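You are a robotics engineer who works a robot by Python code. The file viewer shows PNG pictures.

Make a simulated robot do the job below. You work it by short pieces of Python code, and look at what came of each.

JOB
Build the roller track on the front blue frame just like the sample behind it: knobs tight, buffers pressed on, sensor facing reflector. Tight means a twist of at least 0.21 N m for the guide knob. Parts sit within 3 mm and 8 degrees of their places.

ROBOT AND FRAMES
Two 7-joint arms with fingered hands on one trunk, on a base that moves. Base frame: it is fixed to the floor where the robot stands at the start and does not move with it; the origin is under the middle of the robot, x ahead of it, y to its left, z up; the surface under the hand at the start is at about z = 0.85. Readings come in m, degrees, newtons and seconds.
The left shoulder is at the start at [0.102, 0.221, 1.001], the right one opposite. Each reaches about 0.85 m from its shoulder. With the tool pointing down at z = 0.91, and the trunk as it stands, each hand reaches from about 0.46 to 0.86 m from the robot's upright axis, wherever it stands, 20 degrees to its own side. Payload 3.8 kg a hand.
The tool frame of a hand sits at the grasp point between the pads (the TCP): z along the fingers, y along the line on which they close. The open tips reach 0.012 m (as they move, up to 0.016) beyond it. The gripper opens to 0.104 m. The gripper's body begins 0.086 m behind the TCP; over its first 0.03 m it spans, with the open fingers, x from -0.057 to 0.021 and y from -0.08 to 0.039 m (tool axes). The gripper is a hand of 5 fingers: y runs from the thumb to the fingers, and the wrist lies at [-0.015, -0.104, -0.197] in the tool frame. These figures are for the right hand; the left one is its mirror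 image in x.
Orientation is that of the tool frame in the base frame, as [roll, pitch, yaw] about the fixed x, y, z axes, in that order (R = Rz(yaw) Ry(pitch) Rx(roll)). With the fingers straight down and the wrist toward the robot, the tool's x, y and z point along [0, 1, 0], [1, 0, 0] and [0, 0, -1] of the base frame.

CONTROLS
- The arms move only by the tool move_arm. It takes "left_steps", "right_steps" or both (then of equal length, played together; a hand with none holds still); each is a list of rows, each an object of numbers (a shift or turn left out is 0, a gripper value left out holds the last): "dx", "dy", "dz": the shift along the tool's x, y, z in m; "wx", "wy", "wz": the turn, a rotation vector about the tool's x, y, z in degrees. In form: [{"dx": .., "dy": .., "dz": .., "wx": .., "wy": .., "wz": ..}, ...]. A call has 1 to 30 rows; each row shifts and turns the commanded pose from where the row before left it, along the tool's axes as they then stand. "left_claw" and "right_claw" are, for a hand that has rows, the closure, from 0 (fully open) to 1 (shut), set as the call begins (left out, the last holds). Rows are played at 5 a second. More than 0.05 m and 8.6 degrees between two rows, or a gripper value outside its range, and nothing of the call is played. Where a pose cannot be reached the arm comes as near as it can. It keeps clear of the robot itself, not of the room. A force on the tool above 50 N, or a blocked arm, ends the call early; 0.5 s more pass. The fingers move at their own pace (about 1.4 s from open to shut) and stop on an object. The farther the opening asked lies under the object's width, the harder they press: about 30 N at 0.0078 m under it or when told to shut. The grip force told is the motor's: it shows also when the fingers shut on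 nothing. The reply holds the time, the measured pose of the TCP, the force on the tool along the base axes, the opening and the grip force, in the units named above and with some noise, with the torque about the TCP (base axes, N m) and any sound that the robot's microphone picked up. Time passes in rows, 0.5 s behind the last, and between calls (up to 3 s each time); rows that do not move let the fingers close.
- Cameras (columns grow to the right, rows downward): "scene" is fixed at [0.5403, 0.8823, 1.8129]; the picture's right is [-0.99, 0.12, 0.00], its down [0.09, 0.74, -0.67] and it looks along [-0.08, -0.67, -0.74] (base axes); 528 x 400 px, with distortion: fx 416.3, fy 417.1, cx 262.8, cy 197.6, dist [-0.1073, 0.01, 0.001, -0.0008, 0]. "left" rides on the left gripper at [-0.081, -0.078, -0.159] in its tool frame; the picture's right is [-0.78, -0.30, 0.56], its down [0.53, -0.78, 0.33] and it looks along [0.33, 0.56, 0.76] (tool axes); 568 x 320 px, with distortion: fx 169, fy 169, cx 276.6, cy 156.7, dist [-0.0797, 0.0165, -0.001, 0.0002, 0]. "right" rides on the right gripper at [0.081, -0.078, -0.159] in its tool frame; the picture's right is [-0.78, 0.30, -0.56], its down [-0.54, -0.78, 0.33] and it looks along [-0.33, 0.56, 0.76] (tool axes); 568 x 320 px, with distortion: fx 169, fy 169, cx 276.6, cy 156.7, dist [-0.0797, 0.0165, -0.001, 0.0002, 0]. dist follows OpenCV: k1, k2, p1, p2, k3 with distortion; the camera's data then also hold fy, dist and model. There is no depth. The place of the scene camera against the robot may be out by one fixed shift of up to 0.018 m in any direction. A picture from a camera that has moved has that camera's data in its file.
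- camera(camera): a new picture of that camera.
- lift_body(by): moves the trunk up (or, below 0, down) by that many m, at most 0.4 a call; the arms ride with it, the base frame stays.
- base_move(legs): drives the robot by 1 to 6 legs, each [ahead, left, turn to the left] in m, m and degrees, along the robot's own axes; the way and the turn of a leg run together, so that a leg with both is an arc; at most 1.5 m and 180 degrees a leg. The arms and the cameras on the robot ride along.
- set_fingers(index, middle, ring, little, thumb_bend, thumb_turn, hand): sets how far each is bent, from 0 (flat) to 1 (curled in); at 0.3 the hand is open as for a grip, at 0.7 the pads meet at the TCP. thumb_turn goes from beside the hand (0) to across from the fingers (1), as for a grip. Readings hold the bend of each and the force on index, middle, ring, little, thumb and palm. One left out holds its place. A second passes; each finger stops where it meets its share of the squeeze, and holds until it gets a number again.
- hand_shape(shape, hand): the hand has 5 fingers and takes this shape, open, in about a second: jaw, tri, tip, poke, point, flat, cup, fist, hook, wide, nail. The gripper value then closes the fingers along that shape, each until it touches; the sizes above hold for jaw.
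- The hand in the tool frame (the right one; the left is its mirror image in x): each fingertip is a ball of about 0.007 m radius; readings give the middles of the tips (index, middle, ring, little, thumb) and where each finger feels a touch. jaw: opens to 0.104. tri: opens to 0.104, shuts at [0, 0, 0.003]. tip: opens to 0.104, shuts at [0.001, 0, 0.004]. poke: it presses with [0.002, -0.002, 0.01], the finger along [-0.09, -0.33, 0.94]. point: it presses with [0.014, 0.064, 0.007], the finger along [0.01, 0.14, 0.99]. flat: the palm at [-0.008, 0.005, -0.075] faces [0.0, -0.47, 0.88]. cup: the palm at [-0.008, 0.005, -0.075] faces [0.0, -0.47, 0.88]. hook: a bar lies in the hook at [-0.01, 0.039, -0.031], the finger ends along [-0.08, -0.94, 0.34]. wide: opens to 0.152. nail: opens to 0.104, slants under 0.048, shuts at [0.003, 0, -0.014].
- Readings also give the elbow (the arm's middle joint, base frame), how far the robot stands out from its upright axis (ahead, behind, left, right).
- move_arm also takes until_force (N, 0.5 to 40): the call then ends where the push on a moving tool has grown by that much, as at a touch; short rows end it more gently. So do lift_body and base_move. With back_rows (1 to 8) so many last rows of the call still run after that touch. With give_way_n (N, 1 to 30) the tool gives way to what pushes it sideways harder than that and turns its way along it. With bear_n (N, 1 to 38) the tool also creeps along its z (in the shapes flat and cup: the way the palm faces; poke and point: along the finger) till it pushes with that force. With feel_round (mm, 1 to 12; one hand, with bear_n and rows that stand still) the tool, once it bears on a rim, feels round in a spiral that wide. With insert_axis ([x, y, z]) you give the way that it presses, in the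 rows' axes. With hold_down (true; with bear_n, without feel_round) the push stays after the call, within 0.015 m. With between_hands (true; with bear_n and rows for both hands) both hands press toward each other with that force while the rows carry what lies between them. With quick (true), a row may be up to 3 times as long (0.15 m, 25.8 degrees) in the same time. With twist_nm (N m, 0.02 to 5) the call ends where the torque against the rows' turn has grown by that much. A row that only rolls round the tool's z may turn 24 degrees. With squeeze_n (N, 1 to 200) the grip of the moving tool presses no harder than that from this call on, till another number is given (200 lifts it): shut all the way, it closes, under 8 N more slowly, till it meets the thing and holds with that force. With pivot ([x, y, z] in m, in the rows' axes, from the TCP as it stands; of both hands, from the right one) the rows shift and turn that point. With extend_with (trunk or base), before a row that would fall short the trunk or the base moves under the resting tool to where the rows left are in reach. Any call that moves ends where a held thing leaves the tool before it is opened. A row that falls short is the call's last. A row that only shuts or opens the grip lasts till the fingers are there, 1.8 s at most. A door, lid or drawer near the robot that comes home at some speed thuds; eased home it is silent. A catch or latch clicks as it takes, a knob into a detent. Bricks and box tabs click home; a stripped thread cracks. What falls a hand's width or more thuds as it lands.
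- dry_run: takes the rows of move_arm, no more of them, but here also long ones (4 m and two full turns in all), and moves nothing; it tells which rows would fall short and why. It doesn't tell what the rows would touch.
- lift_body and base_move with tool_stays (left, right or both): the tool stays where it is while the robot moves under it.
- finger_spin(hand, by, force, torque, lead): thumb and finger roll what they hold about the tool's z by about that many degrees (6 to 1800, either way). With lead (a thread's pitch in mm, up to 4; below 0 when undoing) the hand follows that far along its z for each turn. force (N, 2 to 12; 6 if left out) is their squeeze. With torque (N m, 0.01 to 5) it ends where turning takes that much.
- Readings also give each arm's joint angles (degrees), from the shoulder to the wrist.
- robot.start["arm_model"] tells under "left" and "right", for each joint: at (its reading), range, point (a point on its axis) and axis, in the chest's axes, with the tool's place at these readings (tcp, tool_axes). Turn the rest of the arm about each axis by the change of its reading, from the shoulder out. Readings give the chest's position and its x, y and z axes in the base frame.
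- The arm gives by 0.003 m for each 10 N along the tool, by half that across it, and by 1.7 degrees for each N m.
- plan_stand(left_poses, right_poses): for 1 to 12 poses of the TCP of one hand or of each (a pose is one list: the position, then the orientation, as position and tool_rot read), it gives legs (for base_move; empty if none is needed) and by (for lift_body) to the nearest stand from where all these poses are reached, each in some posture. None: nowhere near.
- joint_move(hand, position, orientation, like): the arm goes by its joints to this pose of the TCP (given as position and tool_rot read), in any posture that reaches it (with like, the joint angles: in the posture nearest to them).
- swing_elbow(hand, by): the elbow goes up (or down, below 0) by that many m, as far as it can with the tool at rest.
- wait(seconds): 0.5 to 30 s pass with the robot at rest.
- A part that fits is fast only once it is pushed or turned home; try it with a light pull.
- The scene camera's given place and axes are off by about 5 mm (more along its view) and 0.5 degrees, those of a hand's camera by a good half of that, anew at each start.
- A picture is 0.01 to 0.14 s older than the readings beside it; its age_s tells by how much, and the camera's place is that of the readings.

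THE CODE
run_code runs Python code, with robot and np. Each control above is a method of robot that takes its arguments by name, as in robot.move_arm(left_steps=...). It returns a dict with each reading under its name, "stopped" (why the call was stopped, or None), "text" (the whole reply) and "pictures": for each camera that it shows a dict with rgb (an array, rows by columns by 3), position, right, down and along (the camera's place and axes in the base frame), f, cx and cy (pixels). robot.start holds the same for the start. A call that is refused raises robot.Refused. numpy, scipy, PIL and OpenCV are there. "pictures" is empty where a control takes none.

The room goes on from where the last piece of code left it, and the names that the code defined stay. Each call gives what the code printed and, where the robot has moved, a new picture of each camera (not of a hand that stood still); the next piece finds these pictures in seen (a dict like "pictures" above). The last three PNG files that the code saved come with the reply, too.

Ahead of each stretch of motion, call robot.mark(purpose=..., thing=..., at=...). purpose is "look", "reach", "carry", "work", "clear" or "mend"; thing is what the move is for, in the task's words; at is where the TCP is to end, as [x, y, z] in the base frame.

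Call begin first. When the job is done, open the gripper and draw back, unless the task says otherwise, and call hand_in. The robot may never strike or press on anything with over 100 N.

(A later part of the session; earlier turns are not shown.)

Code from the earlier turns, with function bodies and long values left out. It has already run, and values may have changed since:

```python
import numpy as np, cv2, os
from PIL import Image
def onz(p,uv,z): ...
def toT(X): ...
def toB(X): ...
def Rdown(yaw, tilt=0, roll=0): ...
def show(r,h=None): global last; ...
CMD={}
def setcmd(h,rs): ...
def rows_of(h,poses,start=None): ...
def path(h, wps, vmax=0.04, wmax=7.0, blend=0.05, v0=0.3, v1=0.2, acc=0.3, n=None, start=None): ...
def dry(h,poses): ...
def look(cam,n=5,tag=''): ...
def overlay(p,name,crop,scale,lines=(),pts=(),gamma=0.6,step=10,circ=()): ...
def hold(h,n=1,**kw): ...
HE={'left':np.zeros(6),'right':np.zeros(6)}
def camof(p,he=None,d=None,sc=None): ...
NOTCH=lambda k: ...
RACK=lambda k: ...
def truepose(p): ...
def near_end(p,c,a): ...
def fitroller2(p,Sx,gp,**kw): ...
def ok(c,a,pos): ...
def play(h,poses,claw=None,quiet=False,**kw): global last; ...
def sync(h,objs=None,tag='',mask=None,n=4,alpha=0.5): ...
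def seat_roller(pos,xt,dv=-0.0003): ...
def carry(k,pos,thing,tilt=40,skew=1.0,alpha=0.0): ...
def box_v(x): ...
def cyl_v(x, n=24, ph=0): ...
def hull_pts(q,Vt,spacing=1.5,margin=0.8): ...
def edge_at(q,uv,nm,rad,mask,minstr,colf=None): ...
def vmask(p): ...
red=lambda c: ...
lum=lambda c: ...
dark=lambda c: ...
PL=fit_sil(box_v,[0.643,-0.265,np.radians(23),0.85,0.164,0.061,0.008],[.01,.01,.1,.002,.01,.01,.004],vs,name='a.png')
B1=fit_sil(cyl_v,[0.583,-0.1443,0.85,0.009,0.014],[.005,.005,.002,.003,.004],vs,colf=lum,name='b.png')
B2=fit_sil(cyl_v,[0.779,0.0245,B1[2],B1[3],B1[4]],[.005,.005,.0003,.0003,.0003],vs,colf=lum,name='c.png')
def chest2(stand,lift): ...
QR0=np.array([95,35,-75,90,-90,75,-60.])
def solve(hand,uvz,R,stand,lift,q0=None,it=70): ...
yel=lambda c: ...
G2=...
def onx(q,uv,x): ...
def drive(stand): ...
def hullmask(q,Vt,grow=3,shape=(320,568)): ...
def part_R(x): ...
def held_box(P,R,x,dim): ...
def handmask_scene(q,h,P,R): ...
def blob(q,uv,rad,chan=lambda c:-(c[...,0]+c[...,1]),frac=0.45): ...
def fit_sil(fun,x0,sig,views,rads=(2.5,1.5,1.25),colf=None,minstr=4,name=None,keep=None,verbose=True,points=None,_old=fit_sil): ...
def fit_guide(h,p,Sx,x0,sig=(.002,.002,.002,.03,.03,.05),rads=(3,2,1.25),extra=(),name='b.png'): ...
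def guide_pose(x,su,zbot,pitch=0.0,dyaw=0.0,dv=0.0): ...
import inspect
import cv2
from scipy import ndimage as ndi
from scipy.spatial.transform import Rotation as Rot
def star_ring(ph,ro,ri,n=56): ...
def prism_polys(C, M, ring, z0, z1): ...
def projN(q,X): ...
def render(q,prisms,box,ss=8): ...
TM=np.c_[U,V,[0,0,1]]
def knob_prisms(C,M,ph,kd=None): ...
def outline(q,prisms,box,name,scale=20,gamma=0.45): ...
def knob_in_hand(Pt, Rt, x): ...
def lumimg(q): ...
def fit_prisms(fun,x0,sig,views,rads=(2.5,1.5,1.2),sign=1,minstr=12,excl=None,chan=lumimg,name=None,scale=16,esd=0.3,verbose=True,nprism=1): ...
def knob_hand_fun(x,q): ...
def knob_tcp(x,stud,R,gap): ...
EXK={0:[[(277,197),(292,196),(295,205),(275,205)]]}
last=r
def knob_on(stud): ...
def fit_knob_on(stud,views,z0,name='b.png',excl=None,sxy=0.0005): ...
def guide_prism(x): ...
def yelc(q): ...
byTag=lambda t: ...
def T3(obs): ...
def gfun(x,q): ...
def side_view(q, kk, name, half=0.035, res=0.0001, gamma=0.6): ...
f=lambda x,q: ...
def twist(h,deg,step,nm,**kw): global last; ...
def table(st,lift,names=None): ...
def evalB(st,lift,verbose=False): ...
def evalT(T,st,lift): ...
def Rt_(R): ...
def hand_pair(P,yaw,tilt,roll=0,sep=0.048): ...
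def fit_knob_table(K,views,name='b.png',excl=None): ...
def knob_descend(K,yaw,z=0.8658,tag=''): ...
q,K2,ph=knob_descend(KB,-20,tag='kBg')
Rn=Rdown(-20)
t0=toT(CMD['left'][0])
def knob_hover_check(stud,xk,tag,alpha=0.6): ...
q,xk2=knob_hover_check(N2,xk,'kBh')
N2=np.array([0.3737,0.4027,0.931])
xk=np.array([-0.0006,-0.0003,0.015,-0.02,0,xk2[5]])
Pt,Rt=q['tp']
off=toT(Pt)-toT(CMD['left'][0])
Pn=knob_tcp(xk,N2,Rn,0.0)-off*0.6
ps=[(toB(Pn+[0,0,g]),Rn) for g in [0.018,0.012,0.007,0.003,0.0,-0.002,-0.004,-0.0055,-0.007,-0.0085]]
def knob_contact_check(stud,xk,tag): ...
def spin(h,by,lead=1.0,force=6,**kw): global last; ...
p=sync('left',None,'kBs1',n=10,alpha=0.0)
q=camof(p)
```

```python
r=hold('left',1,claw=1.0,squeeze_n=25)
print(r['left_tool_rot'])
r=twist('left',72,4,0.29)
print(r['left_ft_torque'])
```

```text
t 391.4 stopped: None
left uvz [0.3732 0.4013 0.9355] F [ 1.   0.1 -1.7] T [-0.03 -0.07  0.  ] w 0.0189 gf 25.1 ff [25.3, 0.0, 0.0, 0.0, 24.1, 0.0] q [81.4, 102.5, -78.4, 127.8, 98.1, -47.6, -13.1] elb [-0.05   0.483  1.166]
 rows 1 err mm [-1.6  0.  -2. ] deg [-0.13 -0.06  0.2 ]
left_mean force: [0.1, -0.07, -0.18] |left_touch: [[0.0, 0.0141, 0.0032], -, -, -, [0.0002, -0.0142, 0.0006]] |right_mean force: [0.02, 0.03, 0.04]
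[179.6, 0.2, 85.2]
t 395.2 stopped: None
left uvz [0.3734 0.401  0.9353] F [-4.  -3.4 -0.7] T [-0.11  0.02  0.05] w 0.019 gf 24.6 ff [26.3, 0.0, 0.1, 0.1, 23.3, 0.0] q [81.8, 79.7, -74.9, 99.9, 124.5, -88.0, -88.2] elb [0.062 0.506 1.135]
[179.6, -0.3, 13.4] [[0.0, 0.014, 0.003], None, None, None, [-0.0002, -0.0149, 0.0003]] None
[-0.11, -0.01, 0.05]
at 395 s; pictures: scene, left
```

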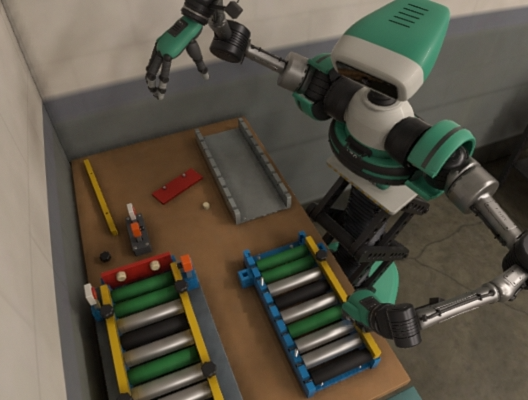

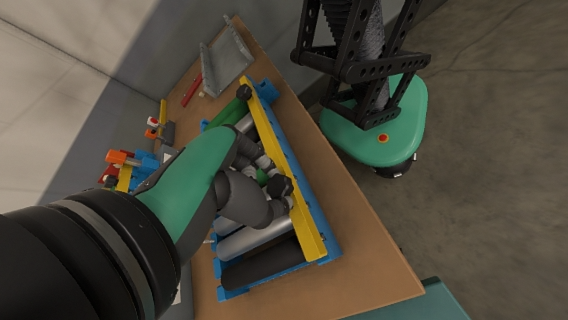

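```python
r=twist('left',28,4,0.25)
print(r['left_ft_torque'])
```

```text
t 397.1 stopped: None
left uvz [0.3726 0.4011 0.9351] F [-1.9 -1.7 -0.6] T [-0.12  0.08  0.15] w 0.0193 gf 24.4 ff [25.2, 0.0, 0.0, 0.0, 23.9, 0.1] q [86.0, 70.6, -78.1, 93.7, 121.4, -103.8, -107.6] elb [0.111 0.5   1.129]
[179.7, -0.1, -14.3] [[-0.0013, 0.0143, 0.004], None, None, None, [0.0012, -0.0148, 0.0008]] None
[-0.14, 0.04, 0.15]
at 397 s; pictures: scene, left
```

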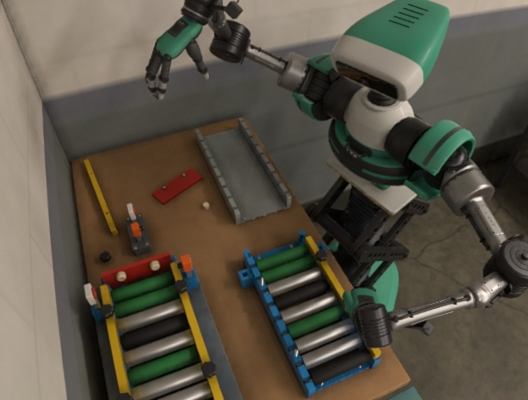

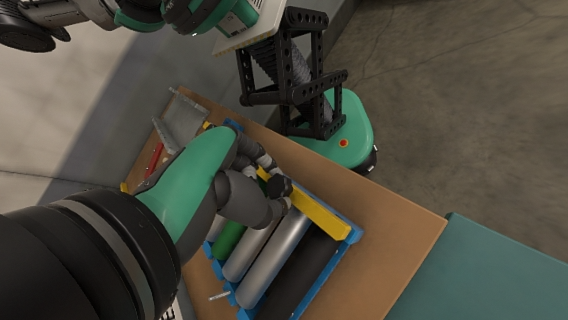

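```python
d=robot.dry_run(left_steps=[dict(wz=3)]*12); print(d['text'][:700]); print(last["left joints allow a turn about the tool's z of"] if "left joints allow a turn about the tool's z of" in last else '')
```

```text
every row is in reach
left fingertips at the last pose, as now bent (base frame): [[0.24, 0.477, 0.932], [0.262, 0.481, 0.994], [0.273, 0.469, 1.002], [0.282, 0.46, 1.007], [0.27, 0.497, 0.933]]
[80.0, -250.0]
at 397 s; pictures: scene
```

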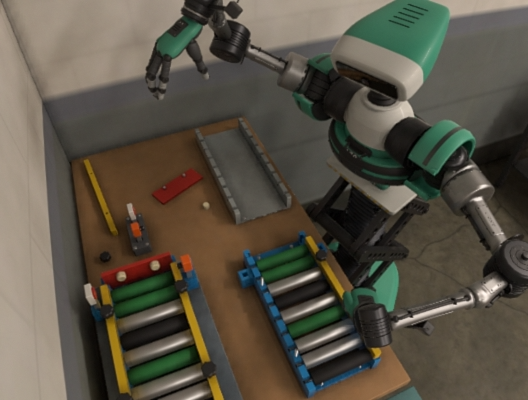

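```python
r=twist('left',45,3,0.16)
print(r['left_ft_torque'])
```

```text
t 401.4 stopped: stopped in row 14 (left hand): the torque grew by the amount asked; the commanded pose is now the measured one
left uvz [0.3728 0.4013 0.935 ] F [ 0.8 -2.4 -0.1] T [-0.03  0.12  0.31] w 0.02 gf 25.2 ff [24.8, 0.0, 0.0, 0.0, 23.7, 0.0] q [99.3, 62.1, -94.7, 93.0, 115.3, -115.3, -136.8] elb [0.152 0.487 1.152]
[179.4, -0.1, -52.0] [[-0.0001, 0.0146, 0.0048], None, None, None, [0.0003, -0.0151, 0.0008]] None
[-0.06, 0.11, 0.31]
at 401 s; pictures: scene, left
```

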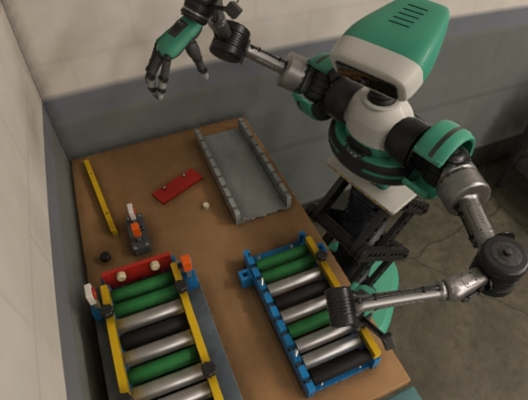

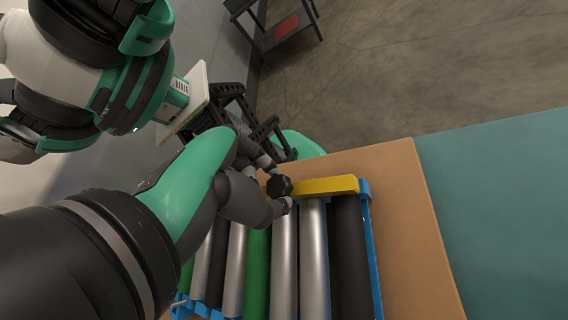

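```python
qB=camof(byTag('kB')); qBg=camof(byTag('kBg')); qA=camof(byTag('kA')); qAg=camof(byTag('kAg'))
overlay(qB,'a.png',(375,40,568,130),7,gamma=0.6,step=10)
overlay(qBg,'b.png',(450,190,530,255),14,gamma=0.6,step=10)
overlay(qBg,'c.png',(420,25,460,60),25,gamma=0.6,step=5)
print(PL,B1,B2,G2)
```

```text
[ 0.6433 -0.2654  0.4096  0.849   0.1632  0.0591  0.0096] [ 0.5835 -0.1456  0.8496  0.0096  0.0128] [0.7805 0.024  0.8497 0.0096 0.0129] [ 0.8895 -0.3197  0.1227  0.8498  0.0146  0.3539  0.0222]
at 401 s; pictures: a.png, b.png, c.png
```

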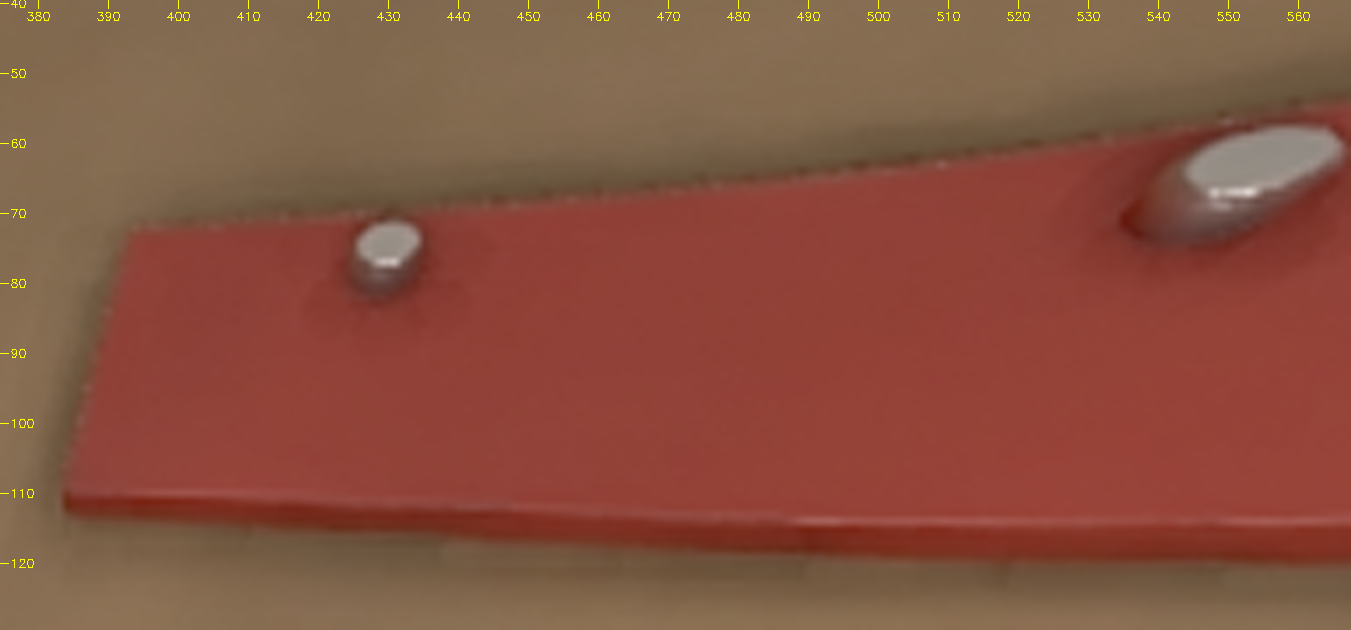

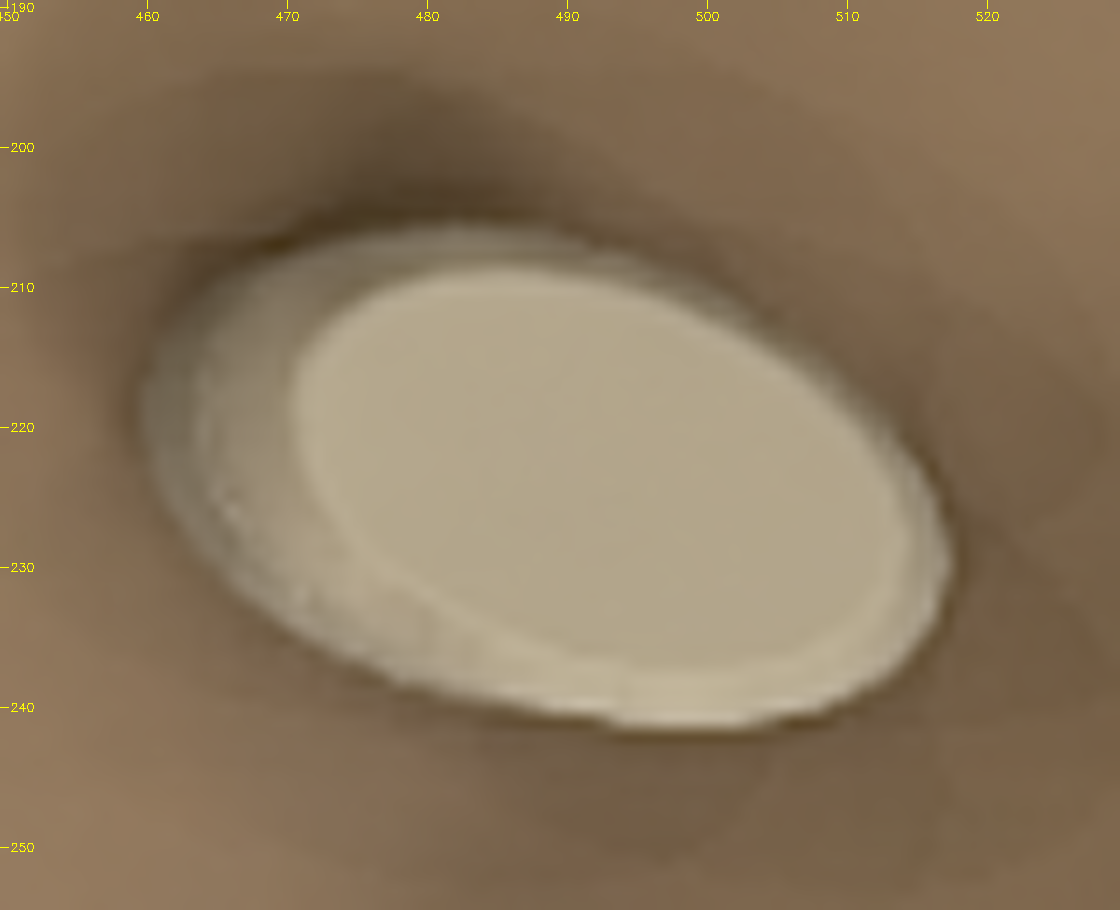

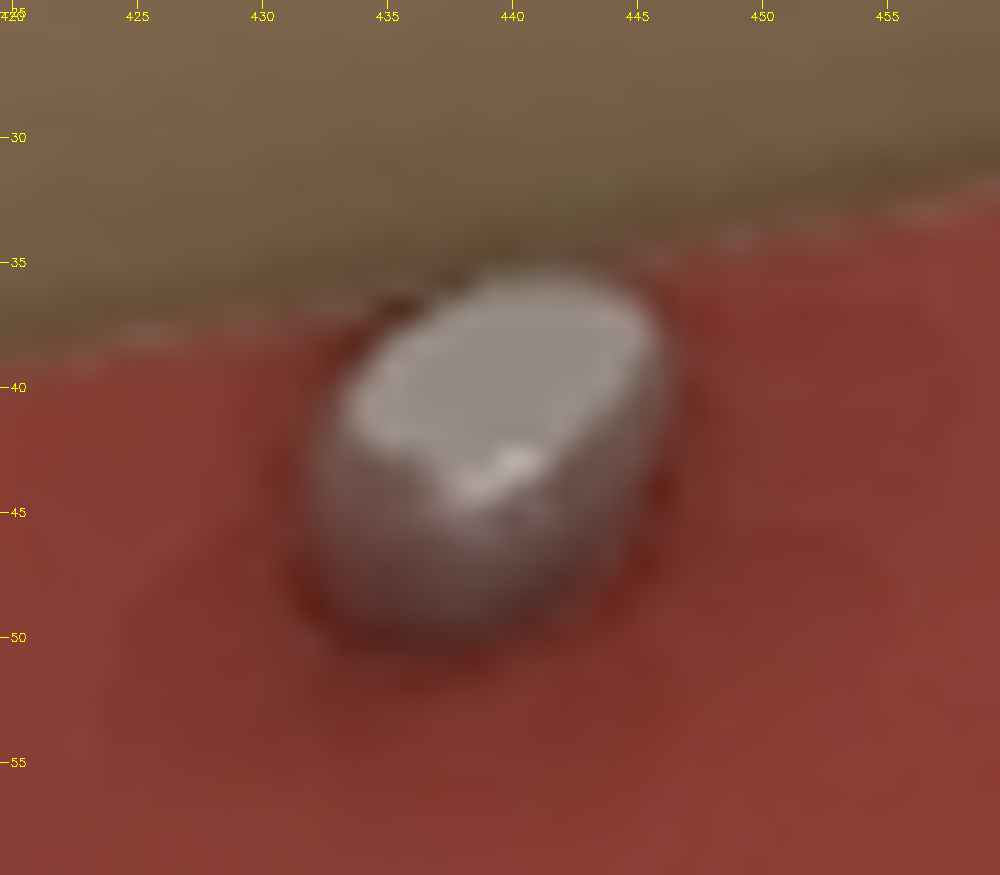

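```python
def centroid(q,uv,rad,chan,frac=0.5):
    x0,y0=int(uv[0]-rad),int(uv[1]-rad); x0=max(x0,0); y0=max(y0,0)
    im=chan(q)[y0:y0+2*rad+1,x0:x0+2*rad+1]
    big=cv2.resize(im.astype(np.float32),None,fx=8,fy=8,interpolation=cv2.INTER_CUBIC)
    cy,cx=int((uv[1]-y0+0.5)*8),int((uv[0]-x0+0.5)*8); v=np.median(big[cy-4:cy+4,cx-4:cx+4]); bg=np.median(big)
    lab,_=ndi.label(big>bg+(v-bg)*frac); m=lab==lab[cy,cx]; yy,xx=np.nonzero(m)
    return np.array([(xx.mean()+0.5)/8-0.5+x0,(yy.mean()+0.5)/8-0.5+y0])
blue=lambda q:q['f32'][...,2]
o1=[(qB,centroid(qB,(430,74),9,blue,0.65)),(qBg,centroid(qBg,(439.5,39.5),12,blue,0.65)),(qA,centroid(qA,(361,10),5,blue,0.6))]
o2=[(qB,centroid(qB,(555,62),16,blue,0.65)),(qA,centroid(qA,(411,3),5,blue,0.6))]
print([o[1] for o in o1],[o[1] for o in o2])
for z in [0.865,0.866,0.867,0.868]:
    print(z,[np.round(toT(onz(a,b,z))[:2],4).tolist() for a,b in o1],[np.round(toT(onz(a,b,z))[:2],4).tolist() for a,b in o2])
def box_ring(L,W,nl=30,nw=12):
    return np.array([(t,-W/2) for t in np.linspace(-L/2,L/2,nl)]+[(L/2,t) for t in np.linspace(-W/2,W/2,nw)[1:-1]]+[(t,W/2) for t in np.linspace(L/2,-L/2,nl)]+[(-L/2,t) for t in np.linspace(W/2,-W/2,nw)[1:-1]])
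def plate_flat(x,q=None):
    return [prism_polys(toB(np.array([x[0],x[1],0.8495])),TM@Rot.from_rotvec([0,0,x[2]]).as_matrix(),box_ring(x[3],x[4]),0,x[5])]
def redc(q):
    im=q['f32']; return 200*(im[...,0]-im[...,1])/(im[...,0]+im[...,1]+10)
Image.fromarray(np.vstack([outline(qB,plate_flat([0.6433,-0.2654,0.4096,0.1632,0.0591,0.009]),(375,45,568,130),None,7,0.6),outline(qBg,plate_flat([0.6433,-0.2654,0.4096,0.1632,0.0591,0.009]),(375,0,568,105),None,7,0.6)])).save('a.png')
th=np.arange(32)*np.pi/16; circ=np.c_[np.cos(th),np.sin(th)]
def buf_prisms(C,M,r=0.0098,h=0.013,ch=0.0018): return [prism_polys(C,M,r*circ,0,h-ch),prism_polys(C,M,(r-ch)*circ,h-ch,h)]
def buf_show(q,C,box,name,sc=14):
    pr=buf_prisms(C,TM); im=outline(q,[pr[1],pr[0]],box,name,sc,0.6)
buf_show(qBg,toB(np.array([0.5835,-0.1456,0.8495])),(450,190,530,255),'b.png')
```

```text
[array([429.9766,  74.5228]), array([439.4726,  40.0689]), array([360.4225,   9.5857])] [array([554.3927,  62.9097]), array([411.7237,   1.6271])]
0.865 [[0.6861, -0.2663], [0.6863, -0.2645], [0.6854, -0.2617]] [[0.6117, -0.2983], [0.6138, -0.2954]]
0.866 [[0.6857, -0.2655], [0.6859, -0.2635], [0.684, -0.2608]] [[0.6117, -0.2973], [0.6127, -0.2943]]
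0.867 [[0.6854, -0.2647], [0.6855, -0.2625], [0.6826, -0.2599]] [[0.6117, -0.2964], [0.6116, -0.2933]]
0.868 [[0.685, -0.2639], [0.685, -0.2615], [0.6811, -0.259]] [[0.6117, -0.2955], [0.6105, -0.2922]]
at 401 s; pictures: a.png, b.png
```

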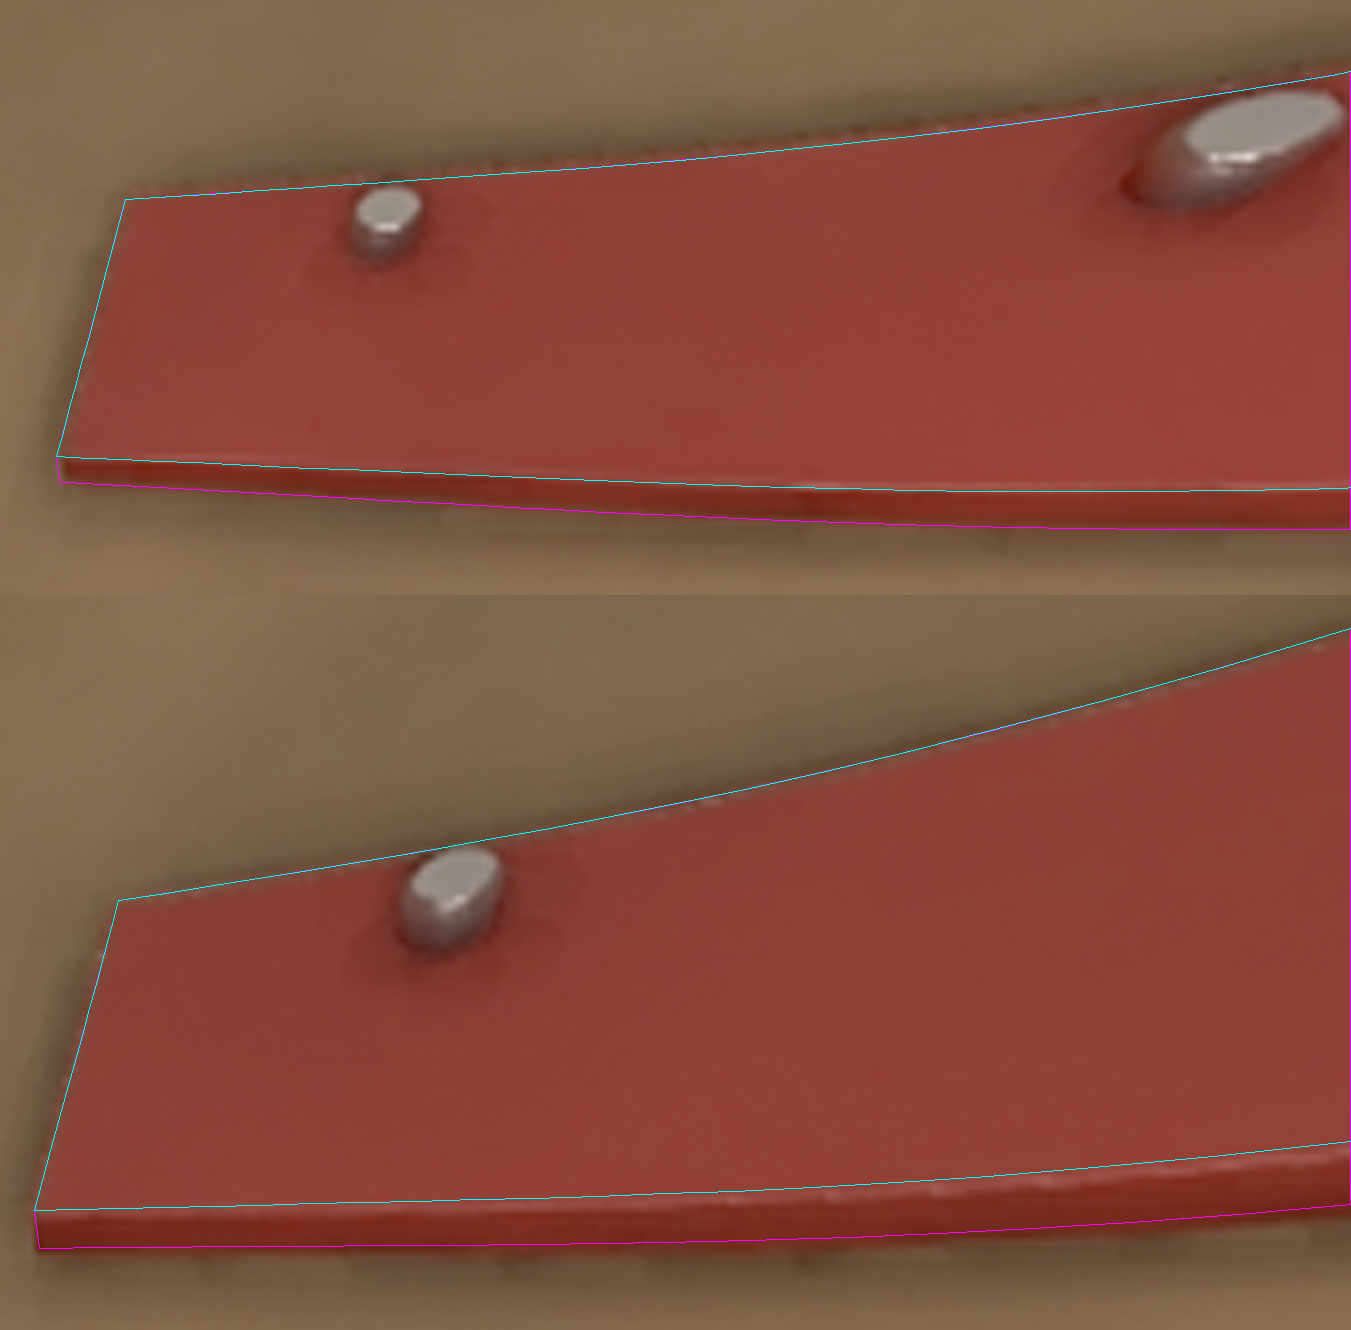

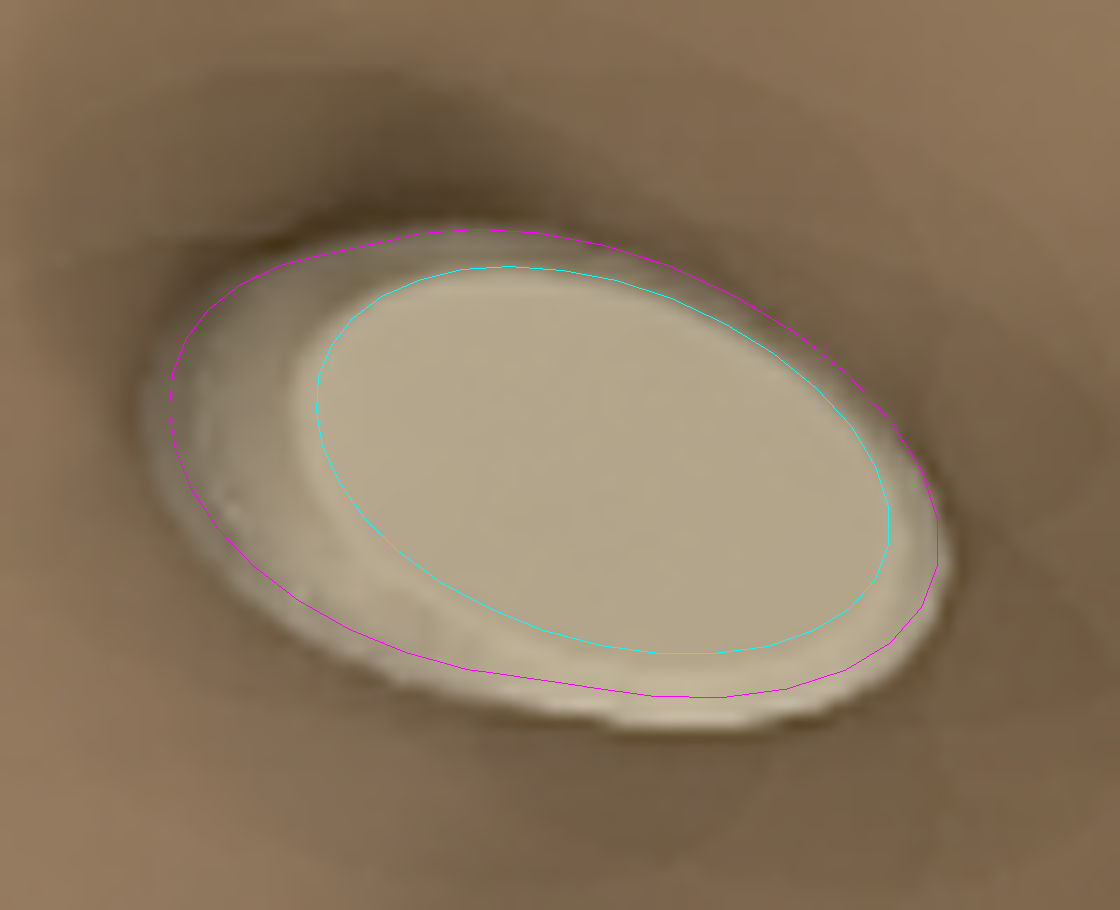

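```python
AM=robot.start['arm_model']['right']
print(np.round(np.array(AM['point']),3))
def shoulder(h,r=None):
    r=r or last
    return np.array(r['chest position'])+np.array(r['chest axes']).T@np.array(robot.start['arm_model'][h]['point'][1])
WR={'right':np.array([-0.015,-0.104,-0.197]),'left':np.array([0.015,-0.104,-0.197])}
for h in ['left','right']:
    S=shoulder(h); R=Rot.from_euler('xyz',last[h+'_tool_rot'],degrees=True).as_matrix(); W=np.array(last[h+'_position'])+R@WR[h]; E=np.array(last[h+'_elbow'])
    print(h,np.round(toT(S),3),np.linalg.norm(E-S),np.linalg.norm(W-E))
def elbow_worst(uvz,R,L1=None,L2=None):
    S=toT(shoulder('right')); W=np.array(uvz)+toT(R@WR['right']); d=np.linalg.norm(W-S); a=(L1**2-L2**2+d*d)/(2*d); rr=np.sqrt(max(L1**2-a*a,0)); n=(W-S)/d
    return round(float(S[1]+a*n[1]-rr*np.sqrt(1-n[1]**2)),3),round(float(d),3)
S=shoulder('right'); R=Rot.from_euler('xyz',last['right_tool_rot'],degrees=True).as_matrix(); W=np.array(last['right_position'])+R@WR['right']; E=np.array(last['right_elbow']); L1=np.linalg.norm(E-S); L2=np.linalg.norm(W-E)
stB=(0.0728,-0.019,15.2)
for nm,uvz in [('B1',(0.5835,-0.1456,0.862)),('pin1',(0.6858,-0.264,0.87)),('pin2',(0.6125,-0.2962,0.87)),('pin2h',(0.6125,-0.2962,0.92)),('plate',(0.62,-0.277,0.86))]:
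    print(nm,[(y,elbow_worst(uvz,Rdown(y),L1,L2)[0],solve('right',uvz,Rdown(y),stB,0.13,QR0)[1]) for y in [0,-20,-40,-50,-60,-66]])
print('G2',elbow_worst((0.8895,-0.3197,0.87),Rdown(0),L1,L2))
```

```text
[[ 0.04  -0.152  0.   ]
 [ 0.04  -0.221  0.   ]
 [ 0.078 -0.28   0.052]
 [ 0.167 -0.398  0.196]
 [ 0.183 -0.356  0.295]
 [ 0.188 -0.22   0.472]
 [ 0.233 -0.22   0.441]]
left [0.06 0.21 1.15] 0.29238204737673357 0.32994557795144736
right [ 0.176 -0.217  1.15 ] 0.29579107756159395 0.32839572139736634
Traceback (most recent call last):
  File "code119", line 16, in <module>
    print(nm,[(y,elbow_worst(uvz,Rdown(y),L1,L2)[0],solve('right',uvz,Rdown(y),stB,0.13,QR0)[1]) for y in [0,-20,-40,-50,-60,-66]])
                                                    ~~~~~^^^^^^^^^^^^^^^^^^^^^^^^^^^^^^^^^^^
  File "code63", line 3, in solve
    ch=chest2(stand,lift); q,ep,er=ik(hand,toB(uvz),R,ch,q0 if q0 is not None else (QL0 if hand=='left' else QR0),it=it,w=0.05)
                                   ~~^^^^^^^^^^^^^^^^^^^^^^^^^^^^^^^^^^^^^^^^^^^^^^^^^^^^^^^^^^^^^^^^^^^^^^^^^^^^^^^^^^^^^^^^^^
  File "code8", line 16, in ik
    lo,hi=np.array(AM[hand]['range']).T; q=np.array(q0,float); mid=(lo+hi)/2
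                   ~~^^^^^^
KeyError: 'right'
at 401 s; pictures: none, as the robot has not moved
```

```python
AM=robot.start['arm_model']
import types, dis
def gl(fn):
    s=set()
    def walk(c):
        for i in dis.get_instructions(c):
            if i.opname=='LOAD_GLOBAL': s.add(i.argval)
        for k in c.co_consts:
            if isinstance(k,types.CodeType): walk(k)
    walk(fn.__code__); return s
used={}
for n,fn in list(globals().items()):
    if isinstance(fn,types.FunctionType) and fn.__code__.co_filename.startswith('code') and int(fn.__code__.co_filename[4:])<88:
        for g in gl(fn):
            if g in globals() and not isinstance(globals()[g],(types.FunctionType,types.ModuleType,type)): used.setdefault(g,[]).append(n)
print({k:v[:4] for k,v in used.items()})
print(projN.__code__.co_filename)
for nm,uvz in [('B1',(0.5835,-0.1456,0.862)),('pin1',(0.6858,-0.264,0.87)),('pin2',(0.6125,-0.2962,0.87)),('pin2h',(0.6125,-0.2962,0.92)),('plate',(0.62,-0.277,0.86))]:
    print(nm,[(y,elbow_worst(uvz,Rdown(y),L1,L2)[0],solve('right',uvz,Rdown(y),stB,0.13,QR0)[1]) for y in [0,-20,-40,-50,-60,-66]])
print('G2',elbow_worst((0.8895,-0.3197,0.87),Rdown(0),L1,L2))
```

```text
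{'robot': ['grab', 'mount', 'play', 'dry'], 'RT': ['toT', 'toB'], 'AM': ['fk', 'ik', 'solve'], 'V': ['Rdown'], 'Z': ['Rdown'], 'U': ['Rdown', 'seat_roller', 'align_roller', 'guide_pose'], 'CH_R0': ['chest'], 'CH_P0': ['chest'], 'QR': ['test'], 'QL': ['test'], 'LOG': ['show'], 'cS': ['fixcam', 'camof', 'bundle'], 'HC': ['fixcam'], 'CMD': ['setcmd', 'rows_of', 'path', 'err'], 'last': ['tips', 'look', 'drive'], 'GR': ['RACK', 'bundle', 'fitpose'], 'VIEWS': ['look'], 'GF': ['NOTCH', 'bundle', 'fitpose', 'fitroller'], 'FU': ['frame_lines', 'carry_roller', 'carry_on', 'fitroller2'], 'MT': ['toolpose', 'camfrom'], 'HE': ['camof', 'toolcam', 'bundle'], 'HANDL': ['maskfor', 'fitroller', 'carry_roller', 'carry_on'], 'THUMBL': ['maskfor'], 'VW': ['maskfor', 'bundle', 'fitpose', 'vmask'], 'L0': ['bundle'], 'PTS': ['bundle'], 'R0': ['bundle'], 'USE': ['bundle'], 'TIPOBS': ['bundle'], 'POBS': ['bundle'], 'RU': ['leave_and_reach', 'clear_then_reach', 'carry_roller', 'carry'], 'OPEN': ['clear_then_reach'], 'ROLLMASK': ['carry_roller', 'carry_on', 'seat_roller', 'carry'], 'roller_model': ['_fit2'], 'QR0': ['solve'], 'QL0': ['solve'], 'GDIM': ['fit_guide', 'guide_pose'], 'KD': ['knob_prisms']}
code81
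B1 [(0, -0.456, 14.7), (-20, -0.432, 16.8), (-40, -0.403, 19.8), (-50, -0.388, 16.7), (-60, -0.375, 14.5), (-66, -0.367, 13.5)]
pin1 [(0, -0.473, 36.8), (-20, -0.46, 30.3), (-40, -0.44, 31.0), (-50, -0.427, 27.8), (-60, -0.414, 23.2), (-66, -0.406, 20.8)]
pin2 [(0, -0.503, 21.8), (-20, -0.495, 20.3), (-40, -0.481, 22.5), (-50, -0.472, 24.7), (-60, -0.462, 19.1), (-66, -0.456, 16.3)]
pin2h [(0, -0.505, 19.9), (-20, -0.498, 18.4), (-40, -0.484, 20.6), (-50, -0.475, 19.6), (-60, -0.465, 14.0), (-66, -0.459, 11.3)]
plate [(0, -0.497, 23.0), (-20, -0.487, 22.0), (-40, -0.471, 24.5), (-50, -0.46, 24.4), (-60, -0.45, 19.3), (-66, -0.443, 16.8)]
G2 (-0.273, 0.626)
at 401 s; pictures: none, as the robot has not moved
```

```python
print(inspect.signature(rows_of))
def play2(pl,pr,lclaw=None,rclaw=None,**kw):
    global last
    assert len(pl)==len(pr)
    a=rows_of('left',pl); b=rows_of('right',pr)
    if lclaw is not None: kw['left_claw']=lclaw
    if rclaw is not None: kw['right_claw']=rclaw
    r=robot.move_arm(left_steps=a,right_steps=b,**kw); last=r
    show(r,'left'); show(r,'right')
    if r['stopped']: setcmd('left',[r]); setcmd('right',[r])
    else: CMD['left']=pl[-1]; CMD['right']=pr[-1]
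    return r
robot.mark(purpose='clear',thing='guide knob B',at=[float(a) for a in toB(np.array([0.47,0.34,1.07]))])
Pc,Rc=CMD['left']; t0=toT(Pc)
r=play('left',[(toB(t0+[0.0005,0,0.001]),Rc),(toB(t0+[0.001,0,0.002]),Rc)],claw=0.56)
r=robot.hand_shape(shape='tip',hand='right'); last=r
B1c=np.array([0.5833,-0.1456,0.8495])
robot.mark(purpose='reach',thing='first buffer',at=[float(a) for a in toB(B1c+[0,0,0.012])])
wl=[((t0[0]+0.001,t0[1],0.985),Rdown(-150)),((0.41,0.38,1.03),Rdown(-95)),((0.47,0.34,1.07),Rdown(-35))]
wr=[((0.59,-0.13,1.05),Rdown(-30)),((B1c[0],B1c[1],0.92),Rdown(-45))]
pl=path('left',wl,blend=0.03); pr=path('right',wr,v1=0.15); print(len(pl),len(pr))
n=max(len(pl),len(pr)); pl=path('left',wl,blend=0.03,n=n); pr=path('right',wr,v1=0.15,n=n); print(len(pl),len(pr))
print(rows_of('left',pl)[:2])
dry('left',pl); dry('right',pr)
```

```text
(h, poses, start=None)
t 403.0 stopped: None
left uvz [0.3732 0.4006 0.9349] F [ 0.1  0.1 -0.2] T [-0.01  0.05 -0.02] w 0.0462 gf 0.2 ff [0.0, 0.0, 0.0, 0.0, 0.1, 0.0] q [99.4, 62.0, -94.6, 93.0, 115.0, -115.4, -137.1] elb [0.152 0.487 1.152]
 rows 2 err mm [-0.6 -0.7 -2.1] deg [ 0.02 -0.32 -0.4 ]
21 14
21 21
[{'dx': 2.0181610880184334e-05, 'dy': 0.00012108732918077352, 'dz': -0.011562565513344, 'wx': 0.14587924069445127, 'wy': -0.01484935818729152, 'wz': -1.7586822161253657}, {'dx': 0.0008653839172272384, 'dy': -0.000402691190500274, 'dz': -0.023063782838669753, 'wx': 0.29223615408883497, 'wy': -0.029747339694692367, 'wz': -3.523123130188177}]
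at 404 s; pictures: scene, left
```

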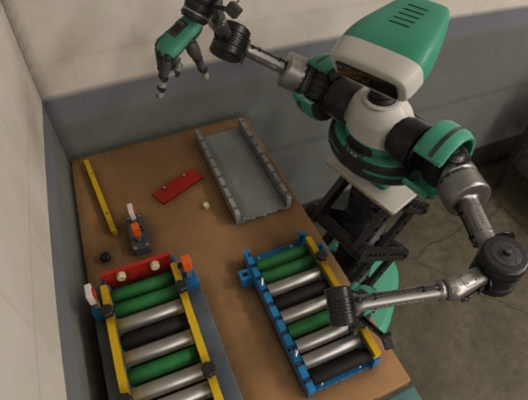

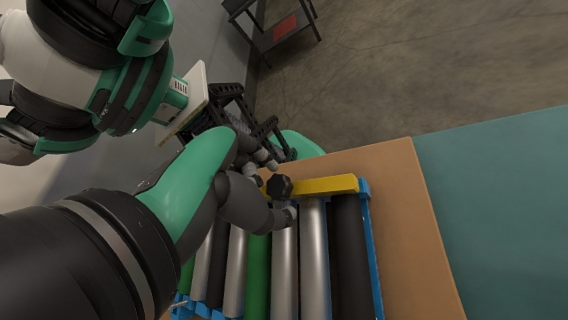

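```python
dl=dry('left',pl); dr=dry('right',pr); print(dl[:200]); print(dr[:300])
if dl.startswith('every') and dr.startswith('every'):
    r=play2(pl,pr,rclaw=0.66)
    print(r['right_fingertips'])
    pR=sync('right',None,'R_B1',n=10,alpha=0.0)
    pL=sync('left',None,'L_wait',n=6,alpha=0.6)
    Sx=look('scene',8)
```

```text
every row is in reach
left fingertips at the last pose, as now bent (base frame): [[0.391, 0.441, 1.066], [0.362, 0.461, 1.117], [0.364, 0.477, 1.126], [0.367, 0.488, 1.132], [0.334, 0.462, 1.067]]
every row is in reach
right fingertips at the last pose, as now bent (base frame): [[0.652, -0.014, 0.916], [0.594, 0.009, 0.965], [0.583, -0.003, 0.972], [0.576, -0.012, 0.976], [0.55, 0.044, 0.918]]
t 408.8 stopped: None
left uvz [0.4681 0.339  1.0693] F [ 0.2  0.7 -0.1] T [ 0.01 -0.02 -0.01] w 0.0462 gf 0.1 ff [0.0, 0.0, 0.0, 0.0, 0.1, 0.0] q [124.6, 74.6, -99.9, 110.2, 111.2, -66.1, -14.9] elb [0.083 0.499 1.187]
t 408.8 stopped: None
right uvz [ 0.5842 -0.1453  0.9191] F [0.1 0.1 0.5] T [-0.01 -0.01 -0.02] w 0.0339 gf 0.1 ff [0.0, 0.1, 0.0, 0.0, 0.1, 0.1] q [100.3, 58.5, -97.9, 122.2, -123.0, 104.9, -58.7] elb [ 0.409 -0.396  1.153]
[[-0.0001, 0.0245, 0.004], [-0.0084, -0.0035, -0.0467], [-0.0248, -0.0072, -0.0548], [-0.0361, -0.0077, -0.0624], [0.0002, -0.026, 0.004]]
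Traceback (most recent call last):
  File "code122", line 5, in <module>
    pR=sync('right',None,'R_B1',n=10,alpha=0.0)
  File "code48", line 23, in sync
    p=look(h,n,tag)
  File "code17", line 4, in look
    p=grab(cam,n); p['tag']=tag
  File "code9", line 12, in grab
    p=robot.camera(camera=cam)['pictures'][cam]; ims.append(p['rgb'].astype(np.float32)); ps.append(p['position']); Rs.append(Rc(p))
                                                                                                                              ~~^^^
TypeError: 'numpy.ndarray' object is not callable
at 409 s; pictures: scene, right, left
```

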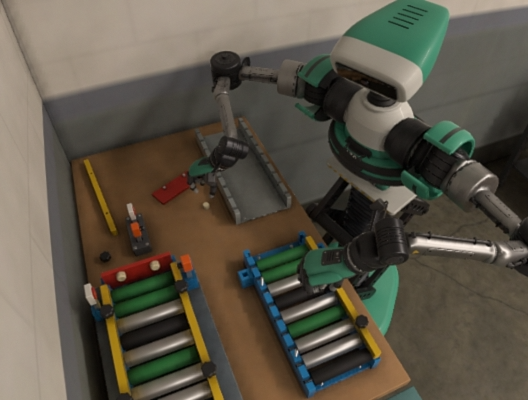

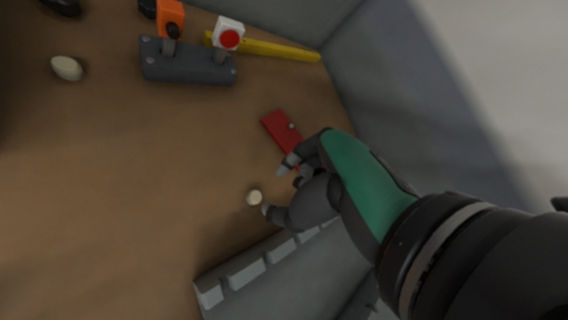

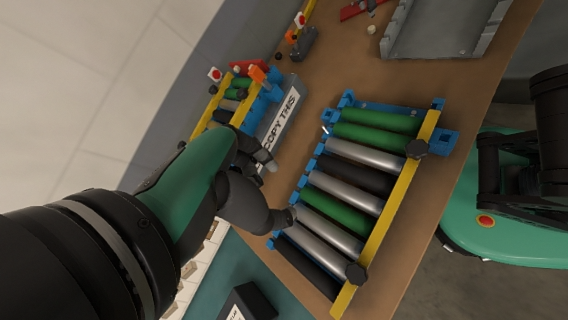

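```python
users=[n for n,fn in list(globals().items()) if isinstance(fn,types.FunctionType) and fn.__code__.co_filename.startswith('code') and 'Rc' in gl(fn)]
print(users)
```

```text
['grab', 'ray', 'proj', 'ortho', 'mount', 'handcorr', 'fixcam', 'toolpose', 'find_edges']
at 409 s; pictures: none, as the robot has not moved
```

```python
def Rc(p): return np.array([p['right'],p['down'],p['along']],float)
missing=set()
for n_,fn_ in list(globals().items()):
    if isinstance(fn_,types.FunctionType) and fn_.__code__.co_filename.startswith('code'):
        try: src_=inspect.getsource(fn_)
        except Exception: continue
        for g_ in gl(fn_):
            if g_ in globals() and not callable(globals()[g_]) and (g_+'(') in src_.replace('.'+g_+'(',''): missing.add((g_,n_))
print(missing)
print(HE)
pR=sync('right',None,'R_B1',n=10,alpha=0.0)
pL=sync('left',None,'L_wait',n=6,alpha=0.6)
Sx=look('scene',8)
```

```text
set()
{'left': array([ 0.0016,  0.0004,  0.0018,  0.0027, -0.0018,  0.0008]), 'right': array([ 0.0004, -0.0012, -0.0014,  0.002 ,  0.0026, -0.0019])}
 true-cmd mm [ 1.   0.3 -0.3] deg [-0.1   0.22 -0.03]
 true-cmd mm [-1.  -0.8 -0.6] deg [-0.07 -0.3  -0.09]
at 409 s; pictures: none, as the robot has not moved
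```

```python
PIN1=np.array([0.6858,-0.2640,0.8658]); PIN2=np.array([0.6125,-0.2962,0.8658]); B2c=np.array([0.7805,0.024,0.8495])
BUF=dict(r=0.0105,h=0.0135,ch=0.002)
def bufp(C,M=None): 
    pr=buf_prisms(C,TM if M is None else M,**BUF); return [pr[1],pr[0]]
qR=camof(pR)
ims=[outline(qR,bufp(toB(B1c)),(234,177,274,217),None,14,0.6),outline(qR,bufp(toB(B2c)),(45,48,85,88),None,14,0.6)]
Image.fromarray(np.hstack(ims)).save('a.png')
outline(qR,plate_flat([0.6433,-0.2654,0.4096,0.163,0.060,0.008])+[prism_polys(toB(PIN1),TM,0.004*circ,-0.008,0)],(250,100,320,190),'b.png',10,0.6)
outline(qR,[prism_polys(toB(np.array([0.8895,-0.3197,0.8495])),TM@Rot.from_rotvec([0,0,0.1227]).as_matrix(),box_ring(0.0148,0.354,6,30),0,0.0224)],(130,0,330,100),'c.png',6,0.6);
```

```text
at 409 s; pictures: a.png, b.png, c.png
```

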